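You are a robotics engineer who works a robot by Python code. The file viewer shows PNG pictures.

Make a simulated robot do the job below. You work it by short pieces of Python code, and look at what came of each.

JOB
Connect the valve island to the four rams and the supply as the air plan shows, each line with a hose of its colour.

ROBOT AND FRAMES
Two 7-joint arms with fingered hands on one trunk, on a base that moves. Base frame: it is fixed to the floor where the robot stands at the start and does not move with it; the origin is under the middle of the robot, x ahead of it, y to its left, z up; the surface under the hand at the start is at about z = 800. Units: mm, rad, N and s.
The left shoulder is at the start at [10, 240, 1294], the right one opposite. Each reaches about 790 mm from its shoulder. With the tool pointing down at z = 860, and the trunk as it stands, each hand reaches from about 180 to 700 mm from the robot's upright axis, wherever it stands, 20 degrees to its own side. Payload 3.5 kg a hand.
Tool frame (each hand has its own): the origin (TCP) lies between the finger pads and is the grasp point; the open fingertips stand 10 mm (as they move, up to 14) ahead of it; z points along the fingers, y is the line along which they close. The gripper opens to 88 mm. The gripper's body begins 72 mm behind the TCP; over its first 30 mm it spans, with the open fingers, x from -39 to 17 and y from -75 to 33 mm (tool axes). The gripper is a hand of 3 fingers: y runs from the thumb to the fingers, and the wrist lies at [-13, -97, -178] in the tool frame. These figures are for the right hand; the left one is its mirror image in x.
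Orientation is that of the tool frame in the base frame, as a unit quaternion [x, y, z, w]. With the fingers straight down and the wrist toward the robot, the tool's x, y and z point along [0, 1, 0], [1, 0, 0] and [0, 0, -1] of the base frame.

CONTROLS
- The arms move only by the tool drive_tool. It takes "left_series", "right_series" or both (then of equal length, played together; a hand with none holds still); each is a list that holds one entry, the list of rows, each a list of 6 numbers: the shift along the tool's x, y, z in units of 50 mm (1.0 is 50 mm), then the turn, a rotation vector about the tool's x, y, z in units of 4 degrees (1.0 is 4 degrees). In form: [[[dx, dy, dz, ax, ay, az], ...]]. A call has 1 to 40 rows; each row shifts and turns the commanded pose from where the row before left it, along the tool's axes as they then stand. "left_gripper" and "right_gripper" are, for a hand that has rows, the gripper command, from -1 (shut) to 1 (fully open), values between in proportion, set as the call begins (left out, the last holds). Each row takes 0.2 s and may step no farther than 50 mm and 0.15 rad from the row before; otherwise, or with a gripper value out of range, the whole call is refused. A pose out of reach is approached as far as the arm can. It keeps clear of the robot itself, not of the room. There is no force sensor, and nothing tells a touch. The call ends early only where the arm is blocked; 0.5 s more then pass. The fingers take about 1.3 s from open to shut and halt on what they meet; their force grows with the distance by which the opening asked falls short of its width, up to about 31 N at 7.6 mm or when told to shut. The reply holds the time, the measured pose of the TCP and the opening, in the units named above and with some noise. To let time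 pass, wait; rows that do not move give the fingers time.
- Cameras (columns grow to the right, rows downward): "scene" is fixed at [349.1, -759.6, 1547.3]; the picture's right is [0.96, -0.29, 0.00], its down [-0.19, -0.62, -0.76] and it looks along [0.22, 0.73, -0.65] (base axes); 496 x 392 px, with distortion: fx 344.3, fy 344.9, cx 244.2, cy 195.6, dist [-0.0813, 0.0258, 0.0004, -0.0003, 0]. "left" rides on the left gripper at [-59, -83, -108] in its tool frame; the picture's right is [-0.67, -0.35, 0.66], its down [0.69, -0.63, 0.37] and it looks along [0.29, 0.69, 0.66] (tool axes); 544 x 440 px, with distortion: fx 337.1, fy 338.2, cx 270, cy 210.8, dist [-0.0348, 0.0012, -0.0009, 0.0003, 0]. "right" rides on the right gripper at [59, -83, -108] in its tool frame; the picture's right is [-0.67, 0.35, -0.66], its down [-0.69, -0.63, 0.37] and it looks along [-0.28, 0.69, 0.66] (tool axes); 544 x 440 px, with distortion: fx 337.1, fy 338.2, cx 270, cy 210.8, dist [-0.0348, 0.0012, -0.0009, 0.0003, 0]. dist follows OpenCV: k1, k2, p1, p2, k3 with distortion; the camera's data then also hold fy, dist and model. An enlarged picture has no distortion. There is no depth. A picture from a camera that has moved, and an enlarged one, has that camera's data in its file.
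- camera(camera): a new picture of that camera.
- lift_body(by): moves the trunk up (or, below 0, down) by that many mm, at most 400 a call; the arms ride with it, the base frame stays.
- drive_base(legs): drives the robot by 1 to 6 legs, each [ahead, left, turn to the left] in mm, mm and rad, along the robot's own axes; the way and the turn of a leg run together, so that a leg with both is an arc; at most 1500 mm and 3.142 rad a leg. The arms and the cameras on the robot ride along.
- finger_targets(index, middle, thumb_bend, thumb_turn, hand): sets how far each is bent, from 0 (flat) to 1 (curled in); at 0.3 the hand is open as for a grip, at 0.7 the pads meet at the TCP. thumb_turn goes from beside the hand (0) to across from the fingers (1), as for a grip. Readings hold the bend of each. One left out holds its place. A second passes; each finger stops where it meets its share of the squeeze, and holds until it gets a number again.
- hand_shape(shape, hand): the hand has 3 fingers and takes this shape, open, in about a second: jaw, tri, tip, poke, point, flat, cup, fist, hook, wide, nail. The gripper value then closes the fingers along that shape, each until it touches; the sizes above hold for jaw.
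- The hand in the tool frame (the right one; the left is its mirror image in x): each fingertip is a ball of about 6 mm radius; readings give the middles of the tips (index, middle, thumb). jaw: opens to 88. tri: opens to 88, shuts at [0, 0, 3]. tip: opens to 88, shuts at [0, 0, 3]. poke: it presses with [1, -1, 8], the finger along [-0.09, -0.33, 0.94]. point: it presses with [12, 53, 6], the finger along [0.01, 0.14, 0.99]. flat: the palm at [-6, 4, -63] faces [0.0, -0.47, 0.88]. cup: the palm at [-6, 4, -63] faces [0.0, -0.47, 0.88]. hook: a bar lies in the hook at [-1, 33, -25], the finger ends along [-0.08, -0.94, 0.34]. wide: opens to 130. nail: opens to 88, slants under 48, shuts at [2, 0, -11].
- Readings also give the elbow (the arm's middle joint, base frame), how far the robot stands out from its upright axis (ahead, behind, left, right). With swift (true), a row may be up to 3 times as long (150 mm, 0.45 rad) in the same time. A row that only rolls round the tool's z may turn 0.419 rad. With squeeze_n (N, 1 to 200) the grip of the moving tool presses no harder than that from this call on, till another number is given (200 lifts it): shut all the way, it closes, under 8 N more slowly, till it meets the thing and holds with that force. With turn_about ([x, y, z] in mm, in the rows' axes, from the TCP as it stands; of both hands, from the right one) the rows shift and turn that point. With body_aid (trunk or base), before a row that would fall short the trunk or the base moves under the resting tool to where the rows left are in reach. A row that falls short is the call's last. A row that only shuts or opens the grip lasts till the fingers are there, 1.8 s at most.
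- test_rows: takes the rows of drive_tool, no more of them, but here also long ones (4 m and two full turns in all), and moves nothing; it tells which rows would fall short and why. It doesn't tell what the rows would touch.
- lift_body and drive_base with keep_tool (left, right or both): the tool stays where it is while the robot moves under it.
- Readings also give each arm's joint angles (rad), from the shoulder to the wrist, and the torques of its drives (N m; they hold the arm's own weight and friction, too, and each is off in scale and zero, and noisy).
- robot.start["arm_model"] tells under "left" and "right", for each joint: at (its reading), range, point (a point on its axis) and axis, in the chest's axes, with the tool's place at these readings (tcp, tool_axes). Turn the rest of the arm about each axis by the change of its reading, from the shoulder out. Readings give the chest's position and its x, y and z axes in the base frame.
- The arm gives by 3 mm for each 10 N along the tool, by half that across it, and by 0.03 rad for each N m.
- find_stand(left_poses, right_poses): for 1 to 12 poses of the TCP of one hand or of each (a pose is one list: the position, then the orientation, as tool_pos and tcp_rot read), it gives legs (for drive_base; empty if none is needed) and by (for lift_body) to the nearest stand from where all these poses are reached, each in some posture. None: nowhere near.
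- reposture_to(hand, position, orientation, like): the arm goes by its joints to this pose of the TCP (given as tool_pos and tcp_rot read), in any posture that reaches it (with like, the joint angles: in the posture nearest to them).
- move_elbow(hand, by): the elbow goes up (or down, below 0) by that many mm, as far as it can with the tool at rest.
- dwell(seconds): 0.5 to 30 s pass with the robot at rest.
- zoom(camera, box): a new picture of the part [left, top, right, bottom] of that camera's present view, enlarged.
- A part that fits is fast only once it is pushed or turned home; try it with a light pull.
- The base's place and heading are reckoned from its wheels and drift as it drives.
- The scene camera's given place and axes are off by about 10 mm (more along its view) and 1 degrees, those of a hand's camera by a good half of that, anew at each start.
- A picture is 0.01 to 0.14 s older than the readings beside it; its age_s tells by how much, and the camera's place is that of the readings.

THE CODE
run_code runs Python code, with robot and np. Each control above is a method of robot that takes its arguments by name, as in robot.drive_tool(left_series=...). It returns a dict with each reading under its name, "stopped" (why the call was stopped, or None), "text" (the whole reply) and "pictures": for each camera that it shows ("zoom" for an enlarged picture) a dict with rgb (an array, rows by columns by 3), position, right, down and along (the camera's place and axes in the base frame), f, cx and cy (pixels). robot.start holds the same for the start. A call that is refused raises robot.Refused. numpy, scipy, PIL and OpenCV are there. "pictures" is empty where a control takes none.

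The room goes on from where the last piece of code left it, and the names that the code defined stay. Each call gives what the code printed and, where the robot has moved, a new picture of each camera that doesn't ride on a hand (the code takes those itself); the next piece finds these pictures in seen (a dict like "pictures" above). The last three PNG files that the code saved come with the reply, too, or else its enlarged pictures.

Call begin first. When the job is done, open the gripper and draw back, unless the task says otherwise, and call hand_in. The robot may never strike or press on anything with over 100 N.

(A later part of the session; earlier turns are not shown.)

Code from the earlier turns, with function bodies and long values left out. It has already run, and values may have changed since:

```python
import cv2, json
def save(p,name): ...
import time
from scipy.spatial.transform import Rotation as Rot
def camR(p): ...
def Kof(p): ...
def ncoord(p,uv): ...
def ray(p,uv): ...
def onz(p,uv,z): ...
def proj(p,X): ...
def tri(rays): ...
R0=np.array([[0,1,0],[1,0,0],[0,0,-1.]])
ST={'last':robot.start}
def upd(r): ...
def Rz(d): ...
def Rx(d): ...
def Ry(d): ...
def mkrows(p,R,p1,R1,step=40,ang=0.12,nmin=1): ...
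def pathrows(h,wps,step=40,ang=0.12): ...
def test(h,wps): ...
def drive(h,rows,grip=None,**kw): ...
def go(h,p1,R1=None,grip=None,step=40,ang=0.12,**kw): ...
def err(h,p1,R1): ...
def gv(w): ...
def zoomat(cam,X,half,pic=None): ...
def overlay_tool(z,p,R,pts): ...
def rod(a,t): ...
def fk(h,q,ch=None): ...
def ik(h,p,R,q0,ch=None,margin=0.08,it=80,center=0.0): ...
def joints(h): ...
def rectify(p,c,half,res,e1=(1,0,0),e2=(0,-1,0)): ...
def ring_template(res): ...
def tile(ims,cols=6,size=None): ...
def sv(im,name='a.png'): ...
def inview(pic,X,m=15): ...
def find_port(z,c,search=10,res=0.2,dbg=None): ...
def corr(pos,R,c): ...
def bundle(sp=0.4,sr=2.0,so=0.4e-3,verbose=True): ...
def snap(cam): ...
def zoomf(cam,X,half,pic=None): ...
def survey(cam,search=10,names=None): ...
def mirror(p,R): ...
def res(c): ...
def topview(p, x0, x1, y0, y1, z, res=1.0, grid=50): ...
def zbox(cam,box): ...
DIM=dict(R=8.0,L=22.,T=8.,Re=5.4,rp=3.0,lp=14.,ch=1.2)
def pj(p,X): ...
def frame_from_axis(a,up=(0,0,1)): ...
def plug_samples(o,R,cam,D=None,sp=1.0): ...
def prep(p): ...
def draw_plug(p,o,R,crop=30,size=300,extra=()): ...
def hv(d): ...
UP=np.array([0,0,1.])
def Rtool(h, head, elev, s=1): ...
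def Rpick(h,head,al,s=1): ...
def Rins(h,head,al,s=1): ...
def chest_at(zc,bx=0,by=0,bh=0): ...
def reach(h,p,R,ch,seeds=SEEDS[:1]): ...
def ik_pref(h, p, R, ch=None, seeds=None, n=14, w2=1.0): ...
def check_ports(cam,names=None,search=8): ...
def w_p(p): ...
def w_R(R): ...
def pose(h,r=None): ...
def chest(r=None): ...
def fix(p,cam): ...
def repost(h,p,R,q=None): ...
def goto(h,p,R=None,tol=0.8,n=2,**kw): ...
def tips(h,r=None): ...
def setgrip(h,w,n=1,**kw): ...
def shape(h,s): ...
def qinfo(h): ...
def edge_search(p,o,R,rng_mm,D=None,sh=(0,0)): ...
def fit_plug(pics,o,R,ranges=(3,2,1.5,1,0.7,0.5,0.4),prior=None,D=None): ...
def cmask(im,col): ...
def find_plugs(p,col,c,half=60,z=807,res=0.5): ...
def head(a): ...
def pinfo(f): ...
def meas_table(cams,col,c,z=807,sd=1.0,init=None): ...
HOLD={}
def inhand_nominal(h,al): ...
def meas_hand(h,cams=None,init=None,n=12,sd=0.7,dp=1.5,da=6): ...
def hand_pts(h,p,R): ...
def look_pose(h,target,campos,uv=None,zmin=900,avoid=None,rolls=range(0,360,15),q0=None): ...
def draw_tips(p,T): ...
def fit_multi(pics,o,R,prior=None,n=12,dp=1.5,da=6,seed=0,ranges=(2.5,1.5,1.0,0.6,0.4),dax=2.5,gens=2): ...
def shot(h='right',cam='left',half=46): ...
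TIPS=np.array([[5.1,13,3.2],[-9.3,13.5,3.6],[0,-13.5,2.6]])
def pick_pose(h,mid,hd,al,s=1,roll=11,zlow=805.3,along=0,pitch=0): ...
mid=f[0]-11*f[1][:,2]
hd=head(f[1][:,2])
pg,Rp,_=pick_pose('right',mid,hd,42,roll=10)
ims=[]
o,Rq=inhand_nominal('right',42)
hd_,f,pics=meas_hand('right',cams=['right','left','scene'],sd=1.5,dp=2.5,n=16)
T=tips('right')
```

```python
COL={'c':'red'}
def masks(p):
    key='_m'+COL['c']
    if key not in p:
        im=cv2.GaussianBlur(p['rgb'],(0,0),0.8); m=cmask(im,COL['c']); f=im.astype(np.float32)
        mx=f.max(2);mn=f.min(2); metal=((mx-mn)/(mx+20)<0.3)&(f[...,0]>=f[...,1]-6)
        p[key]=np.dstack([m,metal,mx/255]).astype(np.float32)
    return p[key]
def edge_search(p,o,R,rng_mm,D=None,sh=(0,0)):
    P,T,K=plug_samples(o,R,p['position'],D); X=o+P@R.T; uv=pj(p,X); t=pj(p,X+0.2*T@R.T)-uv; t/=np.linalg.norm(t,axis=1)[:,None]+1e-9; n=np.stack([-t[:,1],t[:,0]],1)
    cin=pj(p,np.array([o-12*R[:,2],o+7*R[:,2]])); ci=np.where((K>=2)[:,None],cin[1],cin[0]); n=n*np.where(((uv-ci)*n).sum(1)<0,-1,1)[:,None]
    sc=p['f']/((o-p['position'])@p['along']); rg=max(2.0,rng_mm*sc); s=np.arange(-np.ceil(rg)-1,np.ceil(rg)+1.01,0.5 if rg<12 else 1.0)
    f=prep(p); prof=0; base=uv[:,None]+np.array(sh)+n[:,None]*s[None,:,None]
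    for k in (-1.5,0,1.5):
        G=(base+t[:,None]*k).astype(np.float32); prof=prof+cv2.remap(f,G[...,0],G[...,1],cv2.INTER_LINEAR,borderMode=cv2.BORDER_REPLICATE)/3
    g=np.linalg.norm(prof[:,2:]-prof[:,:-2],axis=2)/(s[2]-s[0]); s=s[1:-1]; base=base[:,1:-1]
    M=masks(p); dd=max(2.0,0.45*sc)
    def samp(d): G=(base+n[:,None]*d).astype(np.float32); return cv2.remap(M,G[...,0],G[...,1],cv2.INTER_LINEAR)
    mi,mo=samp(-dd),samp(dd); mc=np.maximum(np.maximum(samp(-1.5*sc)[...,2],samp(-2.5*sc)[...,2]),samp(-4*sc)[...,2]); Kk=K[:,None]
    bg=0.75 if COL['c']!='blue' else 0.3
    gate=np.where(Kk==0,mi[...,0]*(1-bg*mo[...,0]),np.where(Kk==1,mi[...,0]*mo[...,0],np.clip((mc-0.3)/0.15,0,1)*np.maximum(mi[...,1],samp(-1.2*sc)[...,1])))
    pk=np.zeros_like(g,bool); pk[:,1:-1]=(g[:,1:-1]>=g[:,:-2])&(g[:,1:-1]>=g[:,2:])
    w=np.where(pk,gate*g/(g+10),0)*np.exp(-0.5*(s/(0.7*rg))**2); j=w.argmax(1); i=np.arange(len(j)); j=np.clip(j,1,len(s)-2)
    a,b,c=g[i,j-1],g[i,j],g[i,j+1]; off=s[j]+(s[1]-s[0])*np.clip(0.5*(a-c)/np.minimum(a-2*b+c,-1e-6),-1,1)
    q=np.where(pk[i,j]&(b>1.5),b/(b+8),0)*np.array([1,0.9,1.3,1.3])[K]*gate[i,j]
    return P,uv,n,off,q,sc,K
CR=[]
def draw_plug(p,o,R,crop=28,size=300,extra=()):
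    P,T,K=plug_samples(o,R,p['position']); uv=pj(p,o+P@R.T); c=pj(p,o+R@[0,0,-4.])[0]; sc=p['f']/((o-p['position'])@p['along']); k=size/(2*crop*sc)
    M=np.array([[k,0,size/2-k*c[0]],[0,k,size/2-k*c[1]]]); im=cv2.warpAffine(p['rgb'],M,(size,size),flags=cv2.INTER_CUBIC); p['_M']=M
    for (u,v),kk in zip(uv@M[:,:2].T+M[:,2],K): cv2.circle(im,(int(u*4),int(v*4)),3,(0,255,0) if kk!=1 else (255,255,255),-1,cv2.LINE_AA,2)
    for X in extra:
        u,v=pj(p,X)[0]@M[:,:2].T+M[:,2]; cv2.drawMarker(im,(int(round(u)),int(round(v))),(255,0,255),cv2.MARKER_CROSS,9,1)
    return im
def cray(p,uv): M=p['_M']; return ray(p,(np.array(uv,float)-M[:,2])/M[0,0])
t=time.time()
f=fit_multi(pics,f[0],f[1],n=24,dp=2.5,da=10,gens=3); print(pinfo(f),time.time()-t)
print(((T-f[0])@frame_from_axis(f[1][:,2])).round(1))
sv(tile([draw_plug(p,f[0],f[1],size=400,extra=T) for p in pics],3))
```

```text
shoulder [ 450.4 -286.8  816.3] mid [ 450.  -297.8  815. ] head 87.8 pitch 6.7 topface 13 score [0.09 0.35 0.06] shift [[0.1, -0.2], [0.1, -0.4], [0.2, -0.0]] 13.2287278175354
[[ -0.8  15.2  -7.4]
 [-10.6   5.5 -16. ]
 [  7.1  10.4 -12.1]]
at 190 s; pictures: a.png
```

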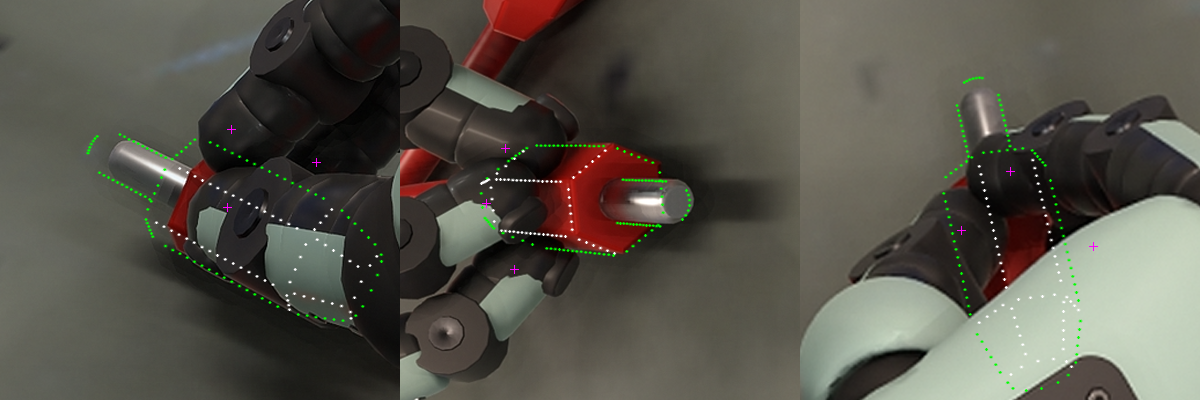

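```python
f=fit_multi(pics,f[0]-3*f[1][:,2],f[1],n=8,dp=0.7,da=3,dax=1,gens=1); print(pinfo(f))
p,R=pose('right'); HOLD['right']=(R.T@(f[0]-p),R.T@f[1]); print(HOLD['right'][0],HOLD['right'][1][:,2])
def Rvert(h,hd):
    # tool orientation that makes the held plug point straight down, with the fingers heading hd
    a=HOLD[h][1][:,2]; z=np.array([0,0,1.]); e=z-a*(a@z); e/=np.linalg.norm(e)
    A=np.array([a,e,np.cross(a,e)]).T; B=np.array([-UP,hv(hd),np.cross(-UP,hv(hd))]).T; return B@A.T
def tip_tool(h): return HOLD[h][0]+DIM['lp']*HOLD[h][1][:,2]
def pose_for_tip(h,X,hd): R=Rvert(h,hd); return np.array(X,float)-R@tip_tool(h),R
tg=np.array([480,-250,820.])
pt,Rt=pose_for_tip('right',(480,-250,815),-20)
L=look_pose('left',tg,tg+[130,230,200],avoid=hand_pts('right',pt,Rt),zmin=920)
for l in L[:3]: print(l[0],l[1],l[2],l[3][:,2],l[4],l[5])
print(test('right',[(p+[0,0,60],R),(pt+[0,0,50],Rt),(pt,Rt)]))
print(ik('right',pt,Rt,joints('right')),hand_pts('right',pt,Rt)[0].round(0))
```

```text
shoulder [ 450.4 -289.   814.9] mid [ 450.1 -299.8  812.5] head 88.2 pitch 12.6 topface 16 score [0.09 0.34 0.07] shift [[0.2, -0.2], [0.2, -0.4], [0.2, -0.0]]
[-1.964 -1.192 17.019] [0.792 0.156 0.59 ]
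0.3788828174973108 0 [ 549.824 -139.576  986.807] [ 0.237 -0.85  -0.47 ] [ 1.272  0.119 -0.814  1.113  2.186 -1.525 -2.199] [ 426.391  240.151 1073.8  ]
0.4178552542601809 15 [ 537.465 -132.467  986.665] [ 0.17  -0.925 -0.341] [ 1.27   0.209 -0.922  1.22   2.242 -1.419 -2.483] [ 430.811  264.946 1076.166]
0.4303617872213023 345 [ 562.898 -144.527  984.002] [ 0.267 -0.755 -0.599] [ 1.304  0.038 -0.73   0.972  2.153 -1.6   -1.962] [ 423.423  215.56  1080.23 ]
every row is in reach
right fingertips at the last pose, as now bent (base frame): [[463.0, -244.0, 832.0], [474.0, -238.0, 841.0], [464.0, -253.0, 837.0]]
(array([-0.306,  0.361,  0.129,  2.262,  1.118, -1.128, -1.44 ]), True) [[ 468. -245.  835.]
 [ 462. -211.  841.]
 [ 448. -269.  851.]
 [ 441. -193.  857.]
 [ 422. -275.  871.]
 [ 417. -204.  882.]
 [ 396. -248.  901.]
 [ 361. -268.  934.]
 [ 317. -288.  967.]
 [ 329. -293.  867.]]
at 190 s; pictures: scene
```

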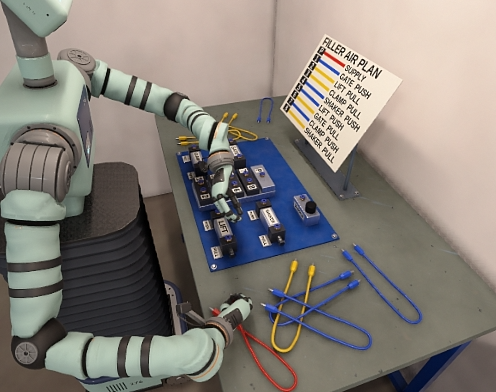

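```python
l=L[0]; r=go('left',l[2]+[15,20,15],l[3]); print(qinfo('left'))
pt,Rt=pose_for_tip('right',(490,-275,815),-20)
r=drive('right',pathrows('right',[(p+[0,0,60],R),(pt+[0,0,50],Rt)],step=25,ang=0.1)); r=goto('right',pt,Rt,step=15); print(qinfo('right'),r['right_grip_width'],r['right_fingertips'])
hd_,f,pics=meas_hand('right',cams=['right','left','scene'],sd=3,n=12)
sv(tile([draw_plug(p,f[0],f[1],size=400,extra=tips('right')) for p in pics],3)); sv(np.hstack([snap('left')['rgb'],snap('right')['rgb']]),'b.png')
```

```text
left q [ 1.31  0.17 -0.81  1.1   2.27 -1.57 -2.2 ] margin 0.57 elbow [430.9, 252.7, 1085.0]
right q [-0.28  0.41  0.2   2.2   1.22 -1.13 -1.48] margin 0.31 elbow [42.6, -306.2, 915.4] 0.0 [[3.9, 1.9, 3.0], [-9.1, 2.6, 1.9], [-0.7, -2.6, 0.6]]
in hand: mid [-18.3  -0.6   4.6] alpha 60.8 side -0.5 | shoulder [ 488.7 -272.9  837.8] mid [ 490.5 -271.5  848.6] head -141.8 pitch -78.0 topface 78 score [0.02 0.04 0.03] shift [[-0.0, 0.0], [0.0, 0.0], [-0.0, -0.0]]
at 199 s; pictures: scene, a.png, b.png
```

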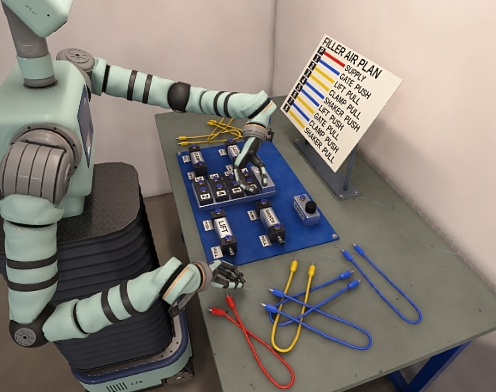

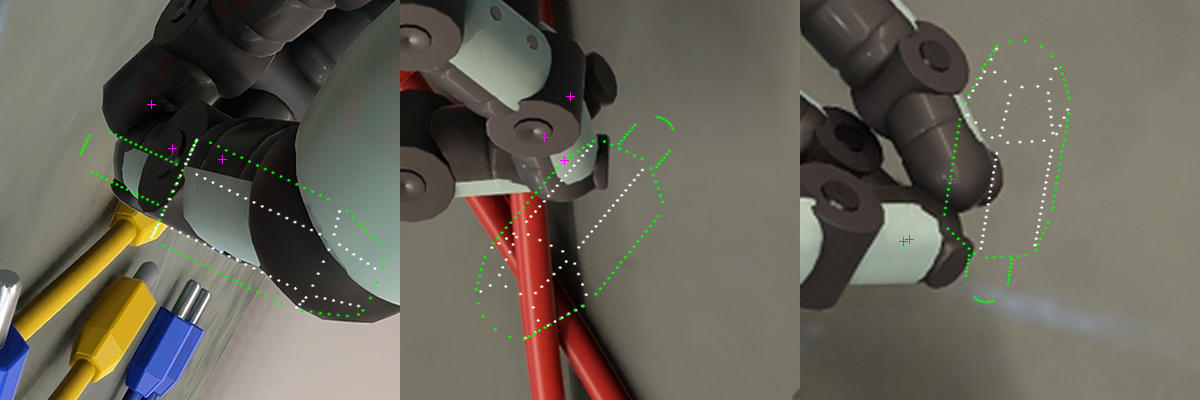

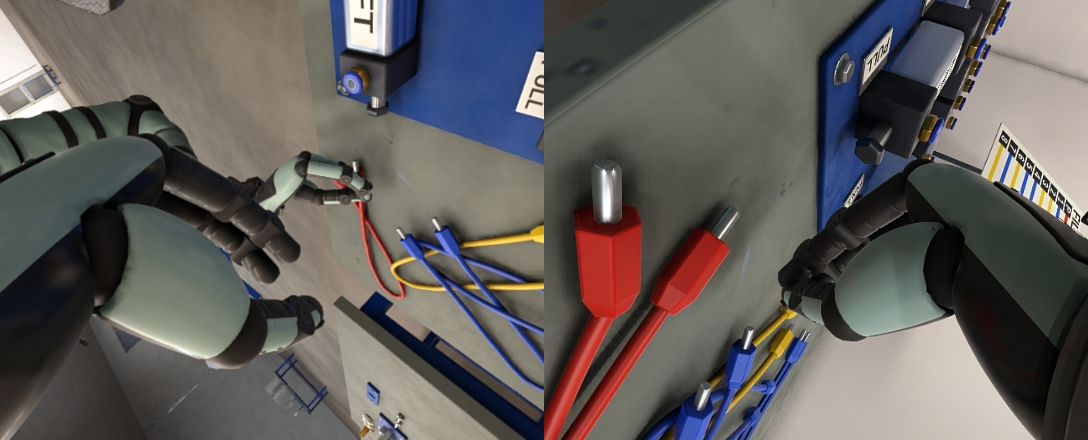

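```python
r=setgrip('right',30,n=1); r=go('right',pose('right')[0]+[-20,-40,90])
Rl=pose('left')[1]; r=go('left',pose('left')[0]+[0,70,0])
tg=np.array([480,-100,835.])
za=zoomf('left',tg,110); zb=zoomf('scene',tg,36)
sv(za['rgb'],'a.png'); sv(zb['rgb'],'b.png')
```

```text
at 203 s; pictures: scene, a.png, b.png
```

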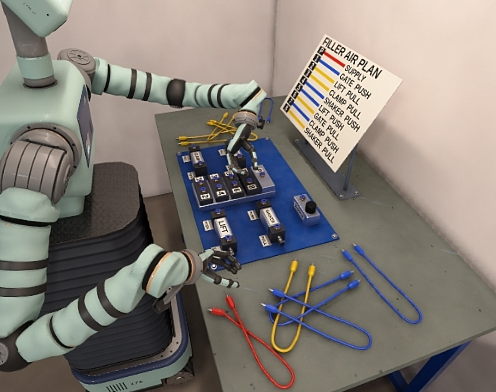

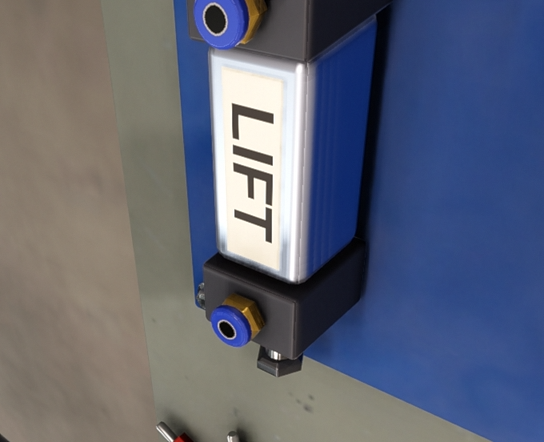

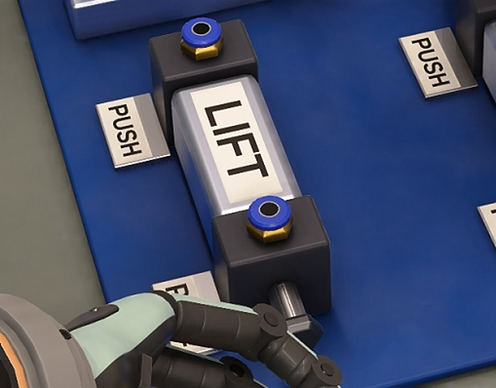

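```python
for n,a,b in [('cap far-in',(297,298),(310,196)),('cap far-out',(295,358),(329,243)),('cap near-in',(205,266),(213,217)),('label far-out',(281,271),(280,190)),('label near-out',(226,250),(222,205)),('label far-in',(281,80),(241,82)),('label near-in',(223,67),(191,92))]:
    X,e=tri([ray(za,a),ray(zb,b)]); print(n,X,round(e[0],2))
print('cap bottom',[onz(za,(360,298),z) for z in (803,805,806,808)], [onz(zb,(330,310),z) for z in (803,805,806,808)])
def locate(col,c,cams,half=60):
    for cam in cams:
        z=zoomf(cam,(c[0],c[1],807),45 if cam=='scene' else 130); L=find_plugs(z,col,c,half=half)
        print(cam,[((o-11*a).round(0)[:2].tolist(),round(head(a)),round(ar)) for o,a,ar in L])
    return L
L=locate('red',(440,-295),['scene'])
```

```text
cap far-in [ 500.58  -116.719  844.465] 0.63
cap far-out [ 501.764 -143.621  844.975] 0.29
cap near-in [ 461.105 -119.019  845.959] 0.18
label far-out [ 491.186 -109.605  842.886] 0.68
label near-out [ 467.138 -111.051  842.442] 0.95
label far-in [488.931 -44.187 843.14 ] 0.66
label near-in [467.77  -44.76  843.119] 0.04
cap bottom [array([ 500.376, -145.092,  803.   ]), array([ 501.439, -143.192,  805.   ]), array([ 501.971, -142.242,  806.   ]), array([ 503.034, -140.342,  808.   ])] [array([ 502.066, -142.449,  803.   ]), array([ 501.671, -144.08 ,  805.   ]), array([ 501.474, -144.895,  806.   ]), array([ 501.079, -146.526,  808.   ])]
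scene [([446.0, -291.0], 98, 511), ([410.0, -309.0], 150, 480)]
at 203 s; pictures: 591_zoom.png
```

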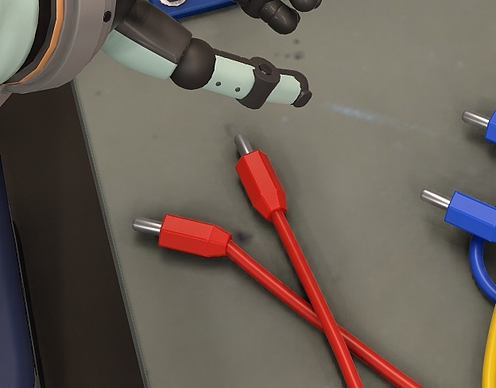

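```python
def vpose(h,mid,hd,along=-1.0,zc=805.6,s=1):
    R=Rpick(h,hd,90,s); p=np.array([mid[0],mid[1],zc])+hv(hd)*along-R@np.array([0,0,3.0]); return p,R
def gstat(h):
    r=ST['last']; T=np.array(r[h+'_fingertips']); return 'w %.1f tips %s gap %.1f'%(r[h+'_grip_width'],T.tolist(),T[:2,1].mean()-T[2,1]-12)
pg,Rp=vpose('right',(446,-291),98)
r=goto('right',pg+[0,0,55]-hv(98)*15,Rp,grip=gv(24)); print(qinfo('right'))
f,ims=meas_table(['right'],'red',(446,-291),z=806.3)
mid=f[0]-11*f[1][:,2]; hd=head(f[1][:,2]); pg,Rp=vpose('right',mid,hd)
r=goto('right',pg+[0,0,18],Rp,step=15); r=goto('right',pg,Rp,step=6,tol=0.6); print(tips('right'))
r=setgrip('right',0,n=3,squeeze_n=9); print(gstat('right'))
r=go('right',pose('right')[0]+[0,0,30],step=8); print(gstat('right'))
HOLD['right']=(np.array([12,0,2.5]),frame_from_axis((1,0,0),(0,0,1)))
hd_,f,pics=meas_hand('right',cams=['right','left','scene'],sd=2,n=8)
sv(tile(ims+[draw_plug(p,f[0],f[1]) for p in pics],4))
```

```text
right q [-0.11  0.47  0.33  2.27  1.21 -1.78  0.48] margin 0.24 elbow [93.3, -328.8, 913.7]
shoulder [ 444.6 -280.9  806.2] mid [ 446.2 -291.8  806.3] head 98.3 pitch -0.6 topface 3 score [0.59] shift [[-0.0, 0.0]]
[[ 465.065 -285.146  806.751]
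 [ 467.311 -299.068  806.993]
 [ 431.247 -295.062  806.671]]
w 19.0 tips [[5.3, 13.6, 1.5], [-8.7, 15.1, 2.1], [0.8, -9.6, 1.1]] gap 11.9
w 14.6 tips [[5.5, 13.4, 2.5], [-10.3, 13.5, 2.5], [0.4, -10.8, 1.9]] gap 12.2
in hand: mid [3.  1.8 4.5] alpha 91.5 side 2.0 | shoulder [ 447.7 -279.7  831.5] mid [ 449.  -290.6  831.1] head 96.4 pitch 1.8 topface 2 score [0.31 0.35 0.4 ] shift [[0.1, -0.1], [-0.0, -0.1], [0.0, 0.1]]
at 213 s; pictures: scene, a.png
```

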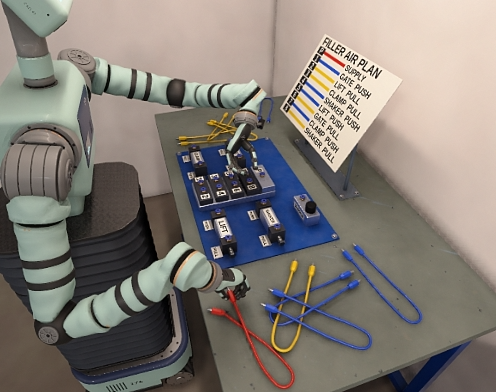

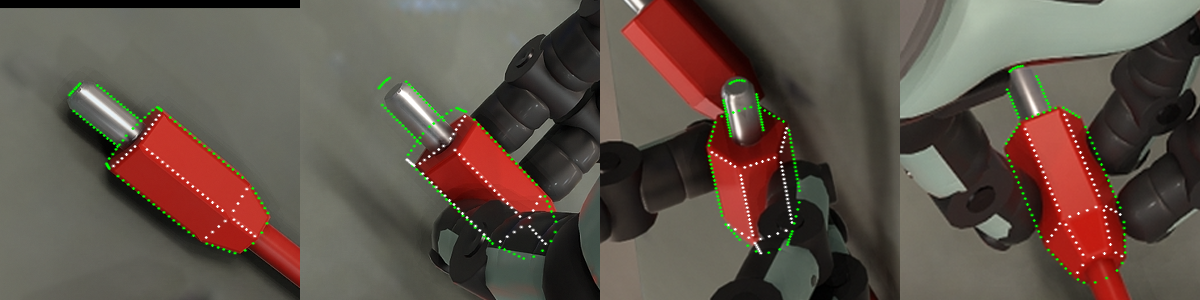

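```python
HOLD['right']=hd_
Re=Rtool('right',0,42,-1); tg=np.array([510,-78,855.])
L=look_pose('left',tg,tg+[60,260,170],avoid=hand_pts('right',tg+[10,0,30],Re),zmin=920)
for l in L[:2]: print(l[0],l[1],l[2],l[3][:,2],l[4],l[5])
l=L[0]; r=go('left',l[2],l[3]); print(qinfo('left'))
p,R=pose('right')
wp=[(p+[0,0,50],R),((490,-230,930),Rz(45)@R),((530,-78,900),Re)]
print(test('right',wp))
for w in wp:
    r=go('right',w[0],w[1],step=20,ang=0.08); print(gstat('right'))
print(qinfo('right'))
hd_,f,pics=meas_hand('right',cams=['right','left','scene'],sd=2,n=8)
sv(tile([draw_plug(p,f[0],f[1]) for p in pics],4)); sv(np.hstack([snap('left')['rgb'],snap('right')['rgb']]),'b.png')
```

```text
0.14965369944778706 315 [583.739  50.597 985.429] [ 0.337 -0.51  -0.791] [ 0.973  0.489 -0.545  1.513  2.163 -1.599 -1.224] [ 393.356  378.345 1029.434]
0.15156616505230522 330 [572.595  47.675 993.83 ] [ 0.417 -0.6   -0.682] [ 0.954  0.538 -0.576  1.611  2.162 -1.537 -1.459] [ 388.31   392.813 1030.146]
left q [ 1.13  0.66 -0.85  1.52  2.32 -1.3  -1.4 ] margin 0.54 elbow [406.9, 409.6, 1081.5]
every row is in reach
right fingertips at the last pose, as now bent (base frame): [[528.0, -67.0, 894.0], [537.0, -67.0, 905.0], [530.0, -90.0, 898.0]]
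w 13.0 tips [[4.7, 13.4, 2.9], [-8.5, 12.3, 3.2], [0.8, -10.2, 2.3]] gap 11.1
w 0.0 tips [[3.5, 2.5, 4.4], [-9.0, 3.6, 2.0], [-1.2, -1.2, 1.5]] gap -7.8
w 0.0 tips [[6.0, 2.6, 3.5], [-9.0, 3.6, 2.0], [-1.2, -1.2, 1.5]] gap -7.7
right q [ 0.12  0.24 -0.11  2.25  1.15 -1.52 -1.02] margin 0.27 elbow [166.5, -246.1, 884.0]
in hand: mid [ 8.3  0.7 14. ] alpha 117.0 side 32.8 | shoulder [524.2 -70.6 881.8] mid [532.9 -76.5 885. ] head 145.9 pitch -17.1 topface 23 score [0.08 0.01 0.01] shift [[0.0, -0.0], [0.0, 0.0], [0.0, 0.0]]
at 223 s; pictures: scene, a.png, b.png
```

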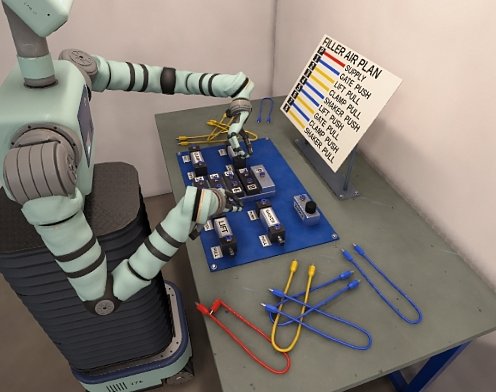

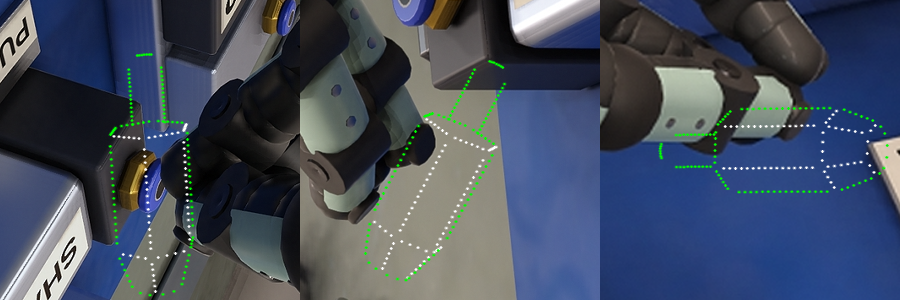

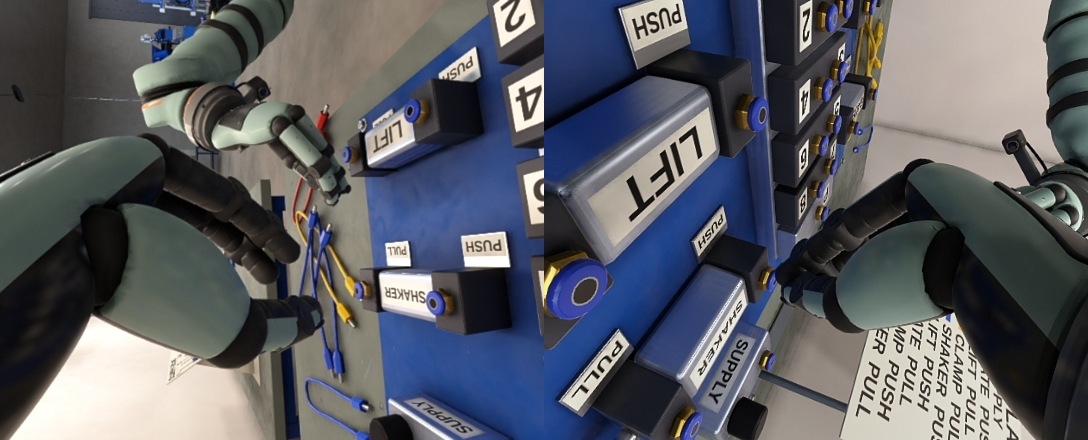

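```python
r=setgrip('right',26,n=1); r=go('right',(500,-120,990),Rtool('right',20,60,-1))
z=zbox('scene',[180,250,340,392]); sv(z['rgb'],'a.png'); sv(topview(z,330,700,-560,-200,807,0.7),'b.png')
print(find_plugs(z,'red',(420,-300),half=80))
```

```text
[(array([ 421.087, -282.749,  807.   ]), array([ 0.728,  0.686, -0.   ]), 519.0), (array([ 371.641, -283.195,  807.   ]), array([-0.55 ,  0.835,  0.   ]), 538.75)]
at 226 s; pictures: scene, a.png, b.png
```

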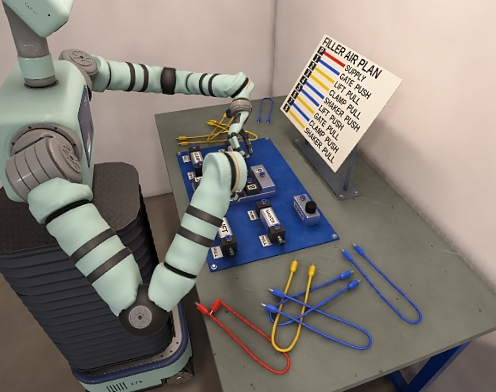

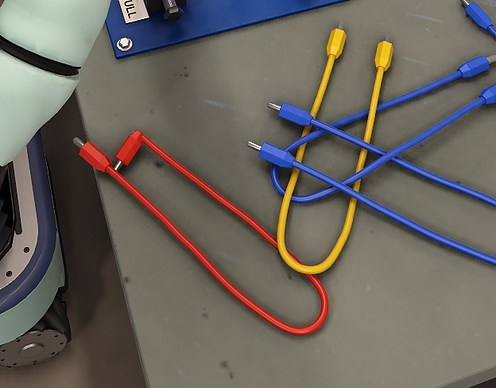

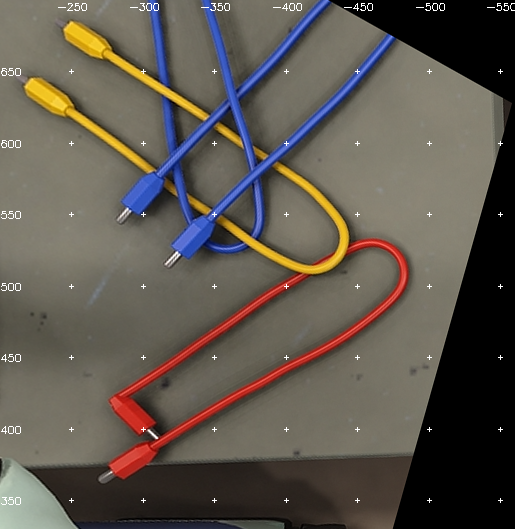

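```python
r=go('right',(470,-300,930),Rz(50)@R0@Rx(10)); print(qinfo('right'))
za=zoomf('right',(400,-295,808),110); zb=zoomf('scene',(400,-295,808),30)
sv(tile([za['rgb'],zb['rgb']],2))
```

```text
right q [ 0.13  1.07  0.12  2.06  1.93 -1.79  0.14] margin 0.46 elbow [173.3, -447.0, 1035.7]
at 229 s; pictures: scene, a.png
```

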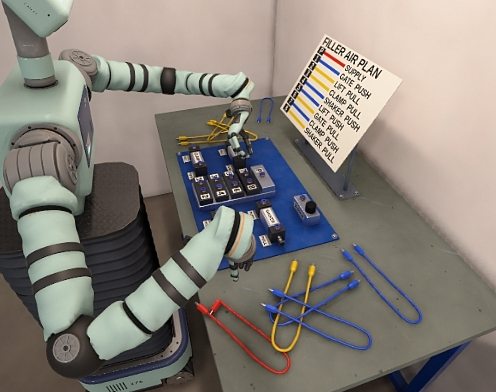

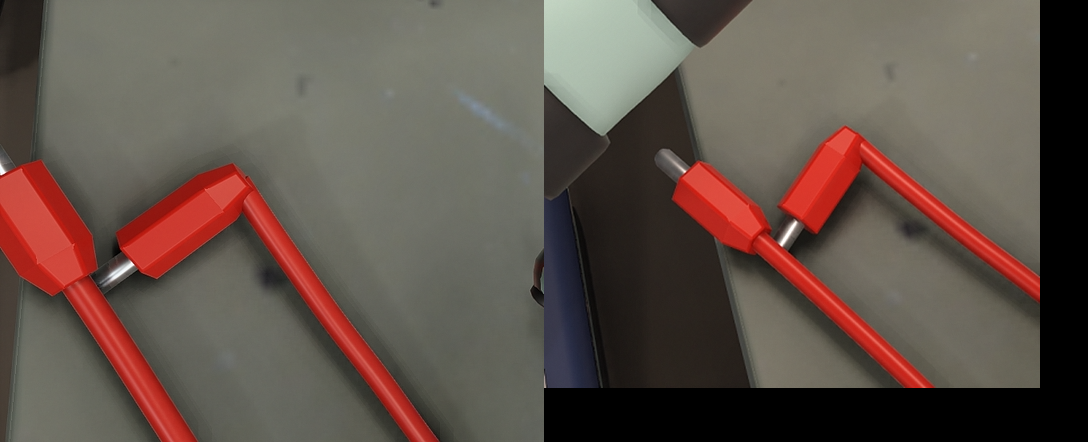

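```python
A,e=tri([ray(za,(248,197)),ray(zb,(862-544,148))]); print(A,e)
B,e=tri([ray(za,(330,322)),ray(zb,(925-544,199))]); print(B,e)
for uv in [(248,197),(290,262),(330,322),(410,420)]: print(onz(za,uv,805),onz(za,uv,803))
a=onz(za,(248,197),805.5); b=onz(za,(330,322),804); d=(a-b); d[2]=0; d/=np.linalg.norm(d); g=a-25*d; print(g,head(d))
shape('right','nail'); r=setgrip('right',16,n=3); print(r['right_fingertips'])
Rp=Rpick('right',head(d),90); pg=np.array([g[0],g[1],807.])-Rp@np.array([2.2,0,-10.7])
r=goto('right',pg+[0,0,30],Rp); r=goto('right',pg+[0,0,6],Rp,step=8,tol=0.6)
for i in range(7):
    r=drive('right',[[0,0,1.2/50,0,0,0]]); print(pose('right')[0],tips('right')[[0,2],2],r['right_joint torques'][:4])
z1=zoomf('right',g,90); z2=zoomf('scene',g,25); sv(tile([z1['rgb'],z2['rgb']],2))
```

```text
[ 422.615 -291.563  817.347] [np.float64(0.16344692892090126), np.float64(0.16344692892096627)]
[ 436.824 -324.416  837.563] [np.float64(2.141869055911775), np.float64(2.1418690559116222)]
[ 424.507 -290.711  805.   ] [ 424.84  -290.569  803.   ]
[ 436.126 -309.044  805.   ] [ 436.551 -309.048  803.   ]
[ 447.361 -326.287  805.   ] [ 447.876 -326.427  803.   ]
[ 470.401 -355.906  805.   ] [ 471.098 -356.282  803.   ]
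[ 438.068 -311.695  805.5  ] 123.0779942676911
[[1.6, 14.6, -9.7], [-8.4, -2.9, -39.2], [2.1, -15.0, -10.9]]
[ 438.5 -313.2  802.7] [812.269 813.733] [2.73, 6.77, 3.84, 3.74]
[ 438.6 -312.8  801. ] [810.569 812.033] [1.99, 6.43, 3.79, 3.86]
[ 438.6 -313.8  799.3] [808.869 810.333] [2.47, 6.47, 3.84, 3.78]
[ 437.8 -312.5  798.7] [808.269 809.733] [1.94, 6.33, 3.84, 3.65]
[ 439.4 -313.2  796.1] [805.669 807.133] [2.0, 6.46, 3.8, 3.78]
[ 438.9 -313.3  796.5] [806.069 807.533] [2.1, 6.85, 3.65, 3.57]
[ 438.9 -313.3  796.5] [806.069 807.533] [2.46, 7.04, 3.45, 3.86]
at 241 s; pictures: scene, a.png
```

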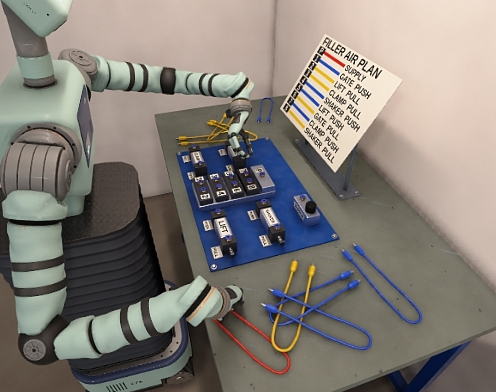

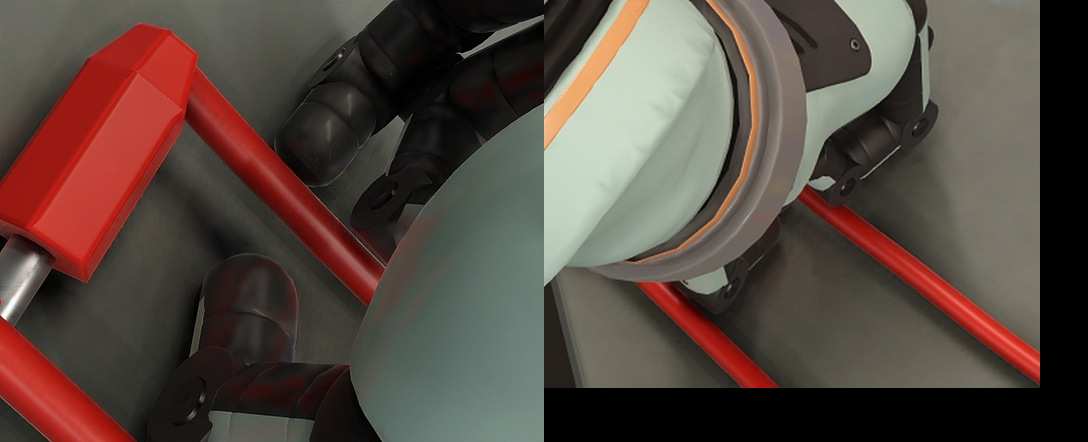

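```python
r=setgrip('right',0,n=2,squeeze_n=5); print(gstat('right'))
ims=[]
def shot2(h,cams,X=None,halves=None,size=(408,330)):
    X=tips(h)[[0,2]].mean(0) if X is None else X
    for i,cam in enumerate(cams):
        z=zoomf(cam,X,(halves[i] if halves else (45 if cam=='scene' else 110))); ims.append(cv2.resize(z['rgb'],size,interpolation=cv2.INTER_AREA))
shot2('right',['right','left','scene'])
r=go('right',pose('right')[0]+[15,5,45],step=8); print(gstat('right'))
shot2('right',['right','left','scene'])
sv(tile(ims,3))
```

```text
w 0.7 tips [[3.2, 4.6, -9.9], [-7.4, -3.3, -41.9], [1.1, -8.8, -10.5]] gap -2.5
w 0.0 tips [[3.2, 4.6, -9.9], [-7.3, -2.0, -48.2], [1.1, -8.8, -10.5]] gap -1.9
at 244 s; pictures: scene, a.png
```

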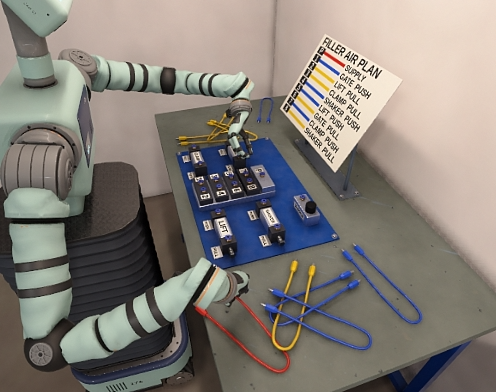

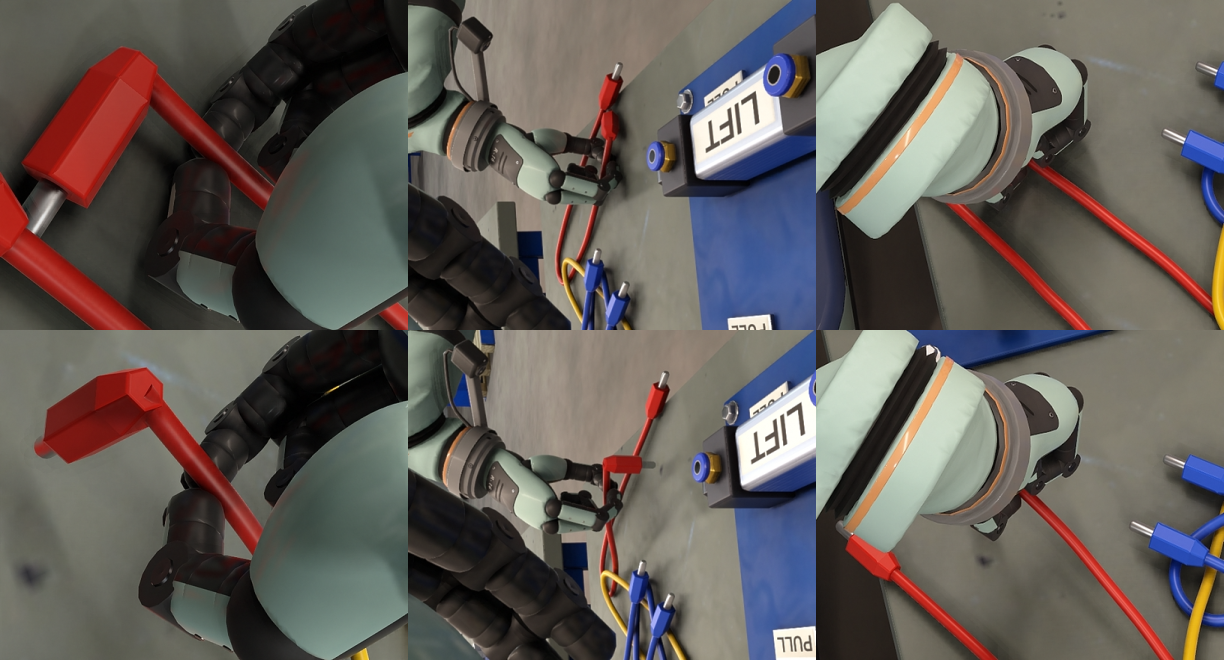

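```python
p,R=pose('right'); ims=[]
r=go('right',p+[20,50,0],step=8); shot2('right',['left'],halves=[120])
r=go('right',p+[25,50,-18],step=6); r=go('right',p+[40,25,-41],step=5); shot2('right',['left'],halves=[120])
r=setgrip('right',20,n=3); r=go('right',pose('right')[0]+[0,0,60],step=12); shot2('right',['left'],X=(450,-290,810),halves=[120])
sv(tile(ims,3)); z=snap('right'); sv(z['rgb'],'b.png')
```

```text
at 254 s; pictures: scene, a.png, b.png
```

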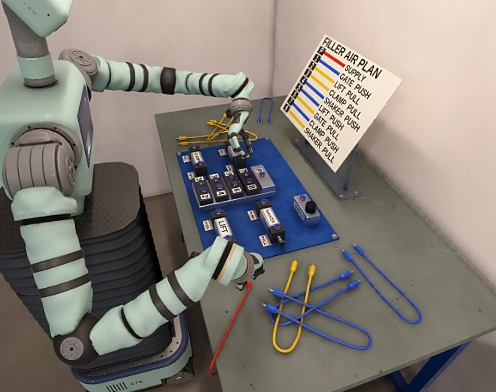

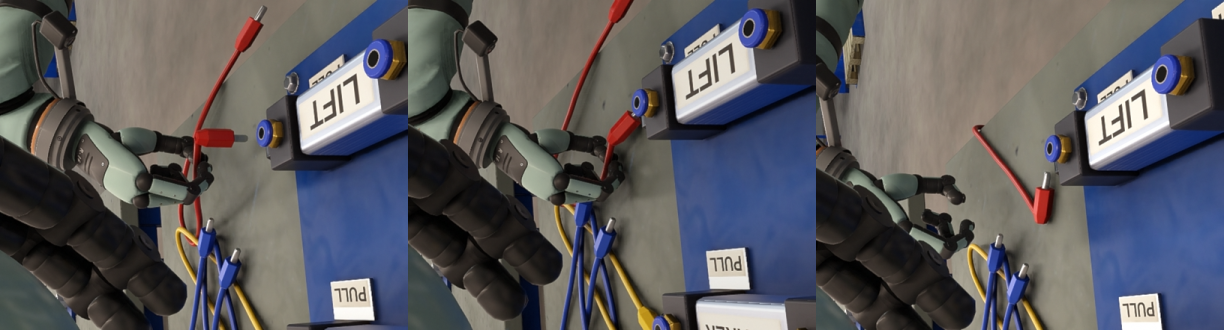

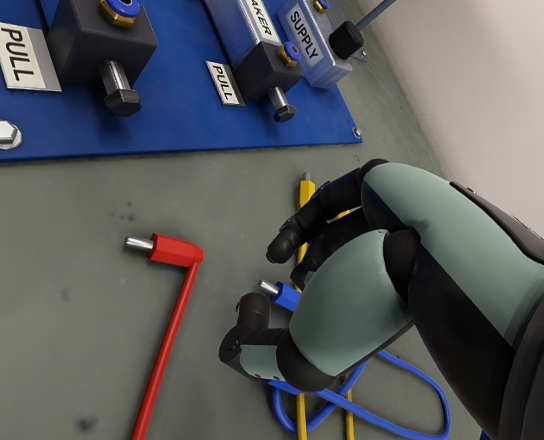

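```python
z=zbox('scene',[150,250,330,392]); sv(z['rgb'],'a.png')
zr=snap('right'); sv(np.hstack([zr['rgb'],snap('left')['rgb']]),'b.png')
print(find_plugs(zr,'red',(480,-260),half=80), ST['last']['clock'])
sv(topview(zr,350,600,-450,-180,804,0.6),'c.png')
```

```text
[(array([ 484.67 , -247.493,  807.   ]), array([-0.896,  0.443,  0.   ]), 445.75)] 252.4
at 256 s; pictures: a.png, b.png, c.png
```

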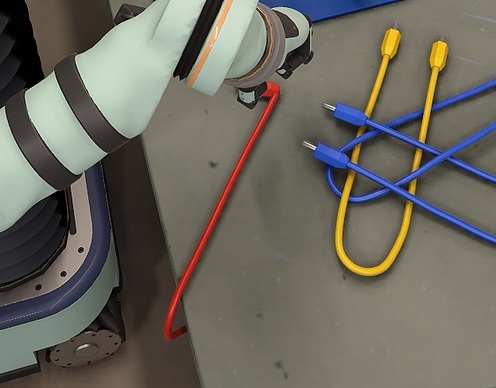

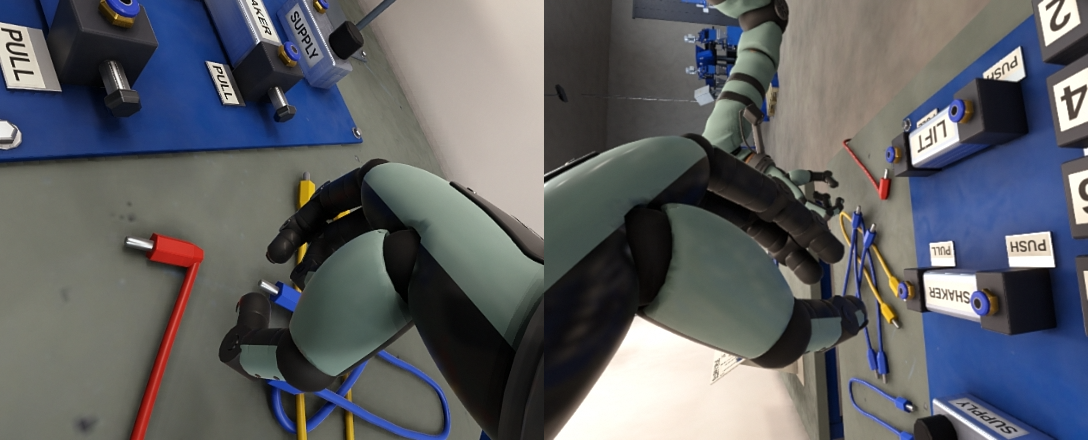

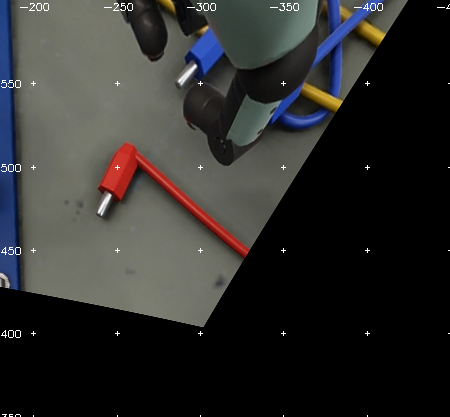

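```python
def hose_line(p,col,c,half,z,res=0.5,excl=None):
    im,X=rectify(p,(c[0],c[1],z),half,res); m=cmask(im,col); P=X[m]
    P=P[np.linalg.norm(P[:,:2]-np.array(c[:2]),axis=1)<half]; mu=P.mean(0); w,V=np.linalg.eigh(np.cov(P[:,:2].T)); return mu,np.r_[V[:,1],0],np.sqrt(w)
zs=zoomf('scene',(450,-330,803),45)
for zz in (803,806,809):
    a=hose_line(zr,'red',(473,-304),20,zz); b=hose_line(zs,'red',(473,-304),20,zz); print(zz,a[0],head(a[1]),b[0],head(b[1]),np.cross(a[1],b[0]-a[0])[2])
mu,d,_=hose_line(zr,'red',(473,-304),20,804); d*=np.sign(d[0])
Rp=Rpick('right',head(d),90); pg=np.array([mu[0],mu[1],807.])-Rp@np.array([2.2,0,-10.7])
print(test('right',[(pg+[0,0,50],Rp),(pg,Rp)]))
r=goto('right',pg+[0,0,45],Rp,grip=gv(16)); print(qinfo('right'))
zr=zoomf('right',mu,100); mu2,d2,_=hose_line(zr,'red',mu,15,804); print(mu,mu2,head(d2))
sv(zr['rgb'])
```

```text
803 [ 470.461 -301.773  803.   ] 49.0150374685885 [ 470.142 -301.557  803.   ] 49.45968055598865 0.3825659107243147
806 [ 469.475 -300.961  806.   ] 49.01769721505689 [ 470.777 -302.065  806.   ] 49.40678704147029 -1.7066971894615772
809 [ 468.562 -300.1    809.   ] 48.91279832027119 [ 471.37  -302.628  809.   ] 49.480639561984574 -3.7779574961050892
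every row is in reach
right fingertips at the last pose, as now bent (base frame): [[481.0, -312.0, 805.0], [460.0, -306.0, 834.0], [456.0, -290.0, 807.0]]
right q [ 0.02  0.23  0.14  2.24  0.54 -2.05  1.3 ] margin 0.27 elbow [132.8, -254.1, 883.7]
[ 470.135 -301.491  804.   ] [ 471.687 -302.834  804.   ] 48.90056930558814
at 260 s; pictures: scene, a.png
```

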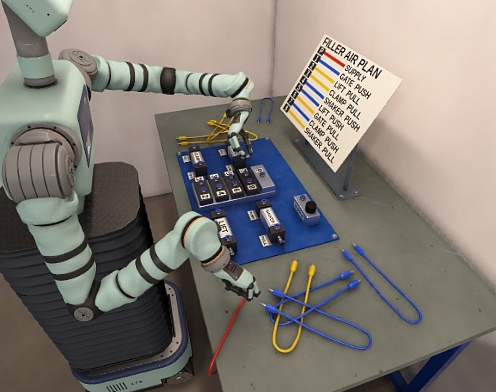

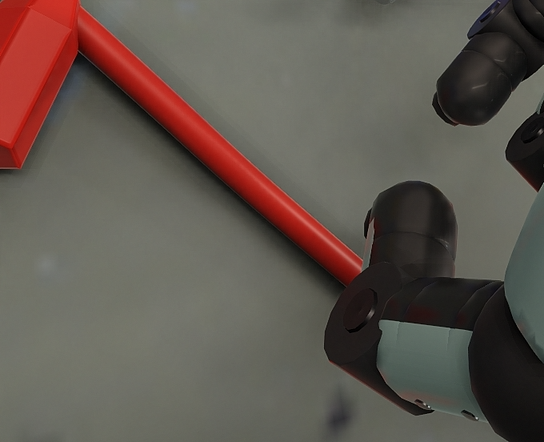

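```python
pg=np.array([470.9,-302.2,806.3])-Rp@np.array([2.2,0,-10.7])
r=goto('right',pg+[0,0,7],Rp,step=10,tol=0.7); r=drive('right',[[0,0,2.5/50,0,0,0]]*3); print(pose('right')[0],tips('right')[[0,2]])
ims=[]; shot2('right',['right'],halves=[70])
r=setgrip('right',0,n=2,squeeze_n=6); print(gstat('right'),pose('right')[0]); shot2('right',['right','left'],halves=[70,45])
sv(tile(ims,3))
```

```text
[ 468.8 -304.4  797. ] [[ 480.467 -311.729  807.077]
 [ 459.062 -294.136  808.227]]
w 0.2 tips [[2.7, 5.5, -9.5], [-7.3, -2.7, -43.3], [2.4, -8.7, -10.9]] gap -1.9 [ 468.8 -304.3  797.2]
at 265 s; pictures: scene, a.png
```

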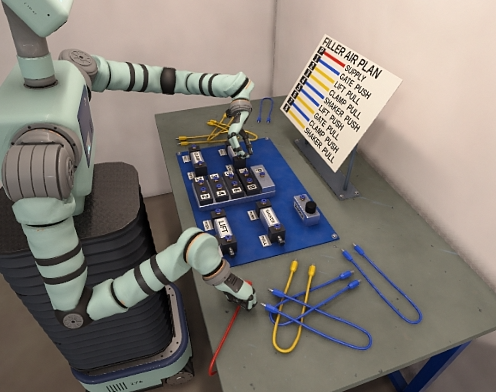

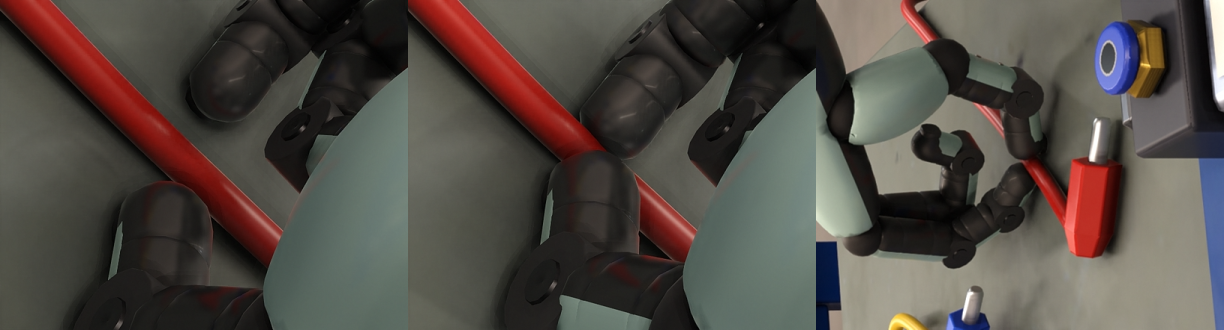

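```python
ims=[]
p,R=pose('right')
r=go('right',p+[0,0,9],step=3); print(gstat('right')); shot2('right',['right','left'],halves=[70,45])
r=go('right',p+[7,8,10],step=3); print(gstat('right')); shot2('right',['right','left'],halves=[70,45])
sv(tile(ims,4))
```

```text
w 0.2 tips [[2.7, 5.5, -9.5], [-7.5, -2.0, -49.6], [2.4, -8.7, -10.9]] gap -1.6
w 0.2 tips [[2.7, 5.5, -9.5], [-7.5, -2.0, -49.6], [2.4, -8.7, -10.9]] gap -1.6
at 268 s; pictures: scene, a.png
```

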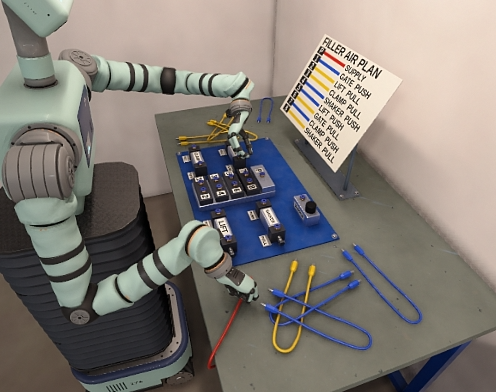

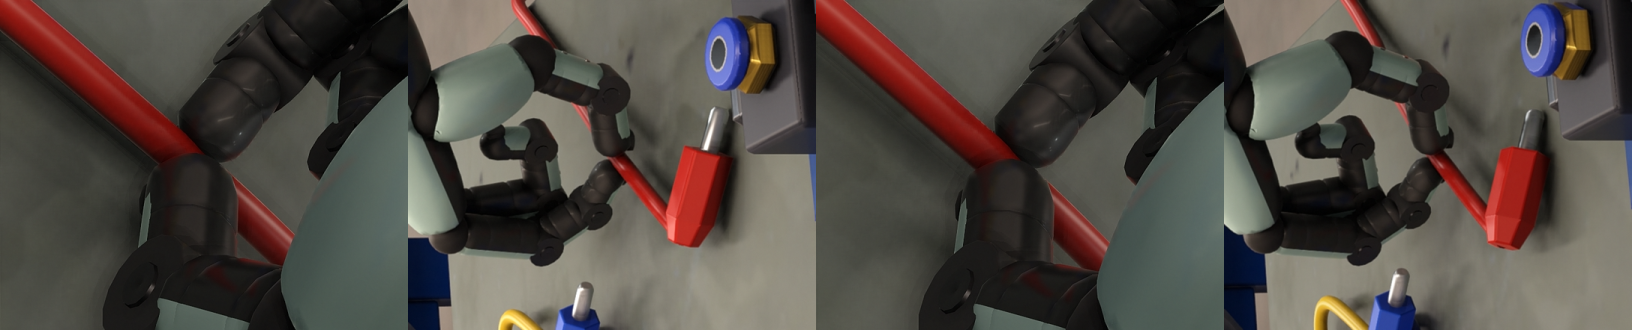

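```python
ims=[]
p,R=pose('right')
for k,d in enumerate([(20,22,8),(42,45,20)]):
    r=go('right',p+d,step=5); print(gstat('right'),r['right_joint torques'])
    ims.append(cv2.resize(zbox('scene',[170,240,340,392])['rgb'],(422,330))); shot2('right',['right'],halves=[90])
sv(tile(ims,4))
```

```text
w 0.2 tips [[2.7, 5.5, -9.5], [-7.5, -2.0, -49.6], [2.4, -8.7, -10.9]] gap -1.6 [5.37, 1.94, 1.24, 4.8, -0.19, 0.16, -0.01]
w 0.2 tips [[2.7, 5.5, -9.5], [-7.5, -2.0, -49.6], [2.4, -8.7, -10.9]] gap -1.6 [6.32, 1.84, 1.27, 4.84, -0.21, 0.14, 0.01]
at 274 s; pictures: scene, a.png
```

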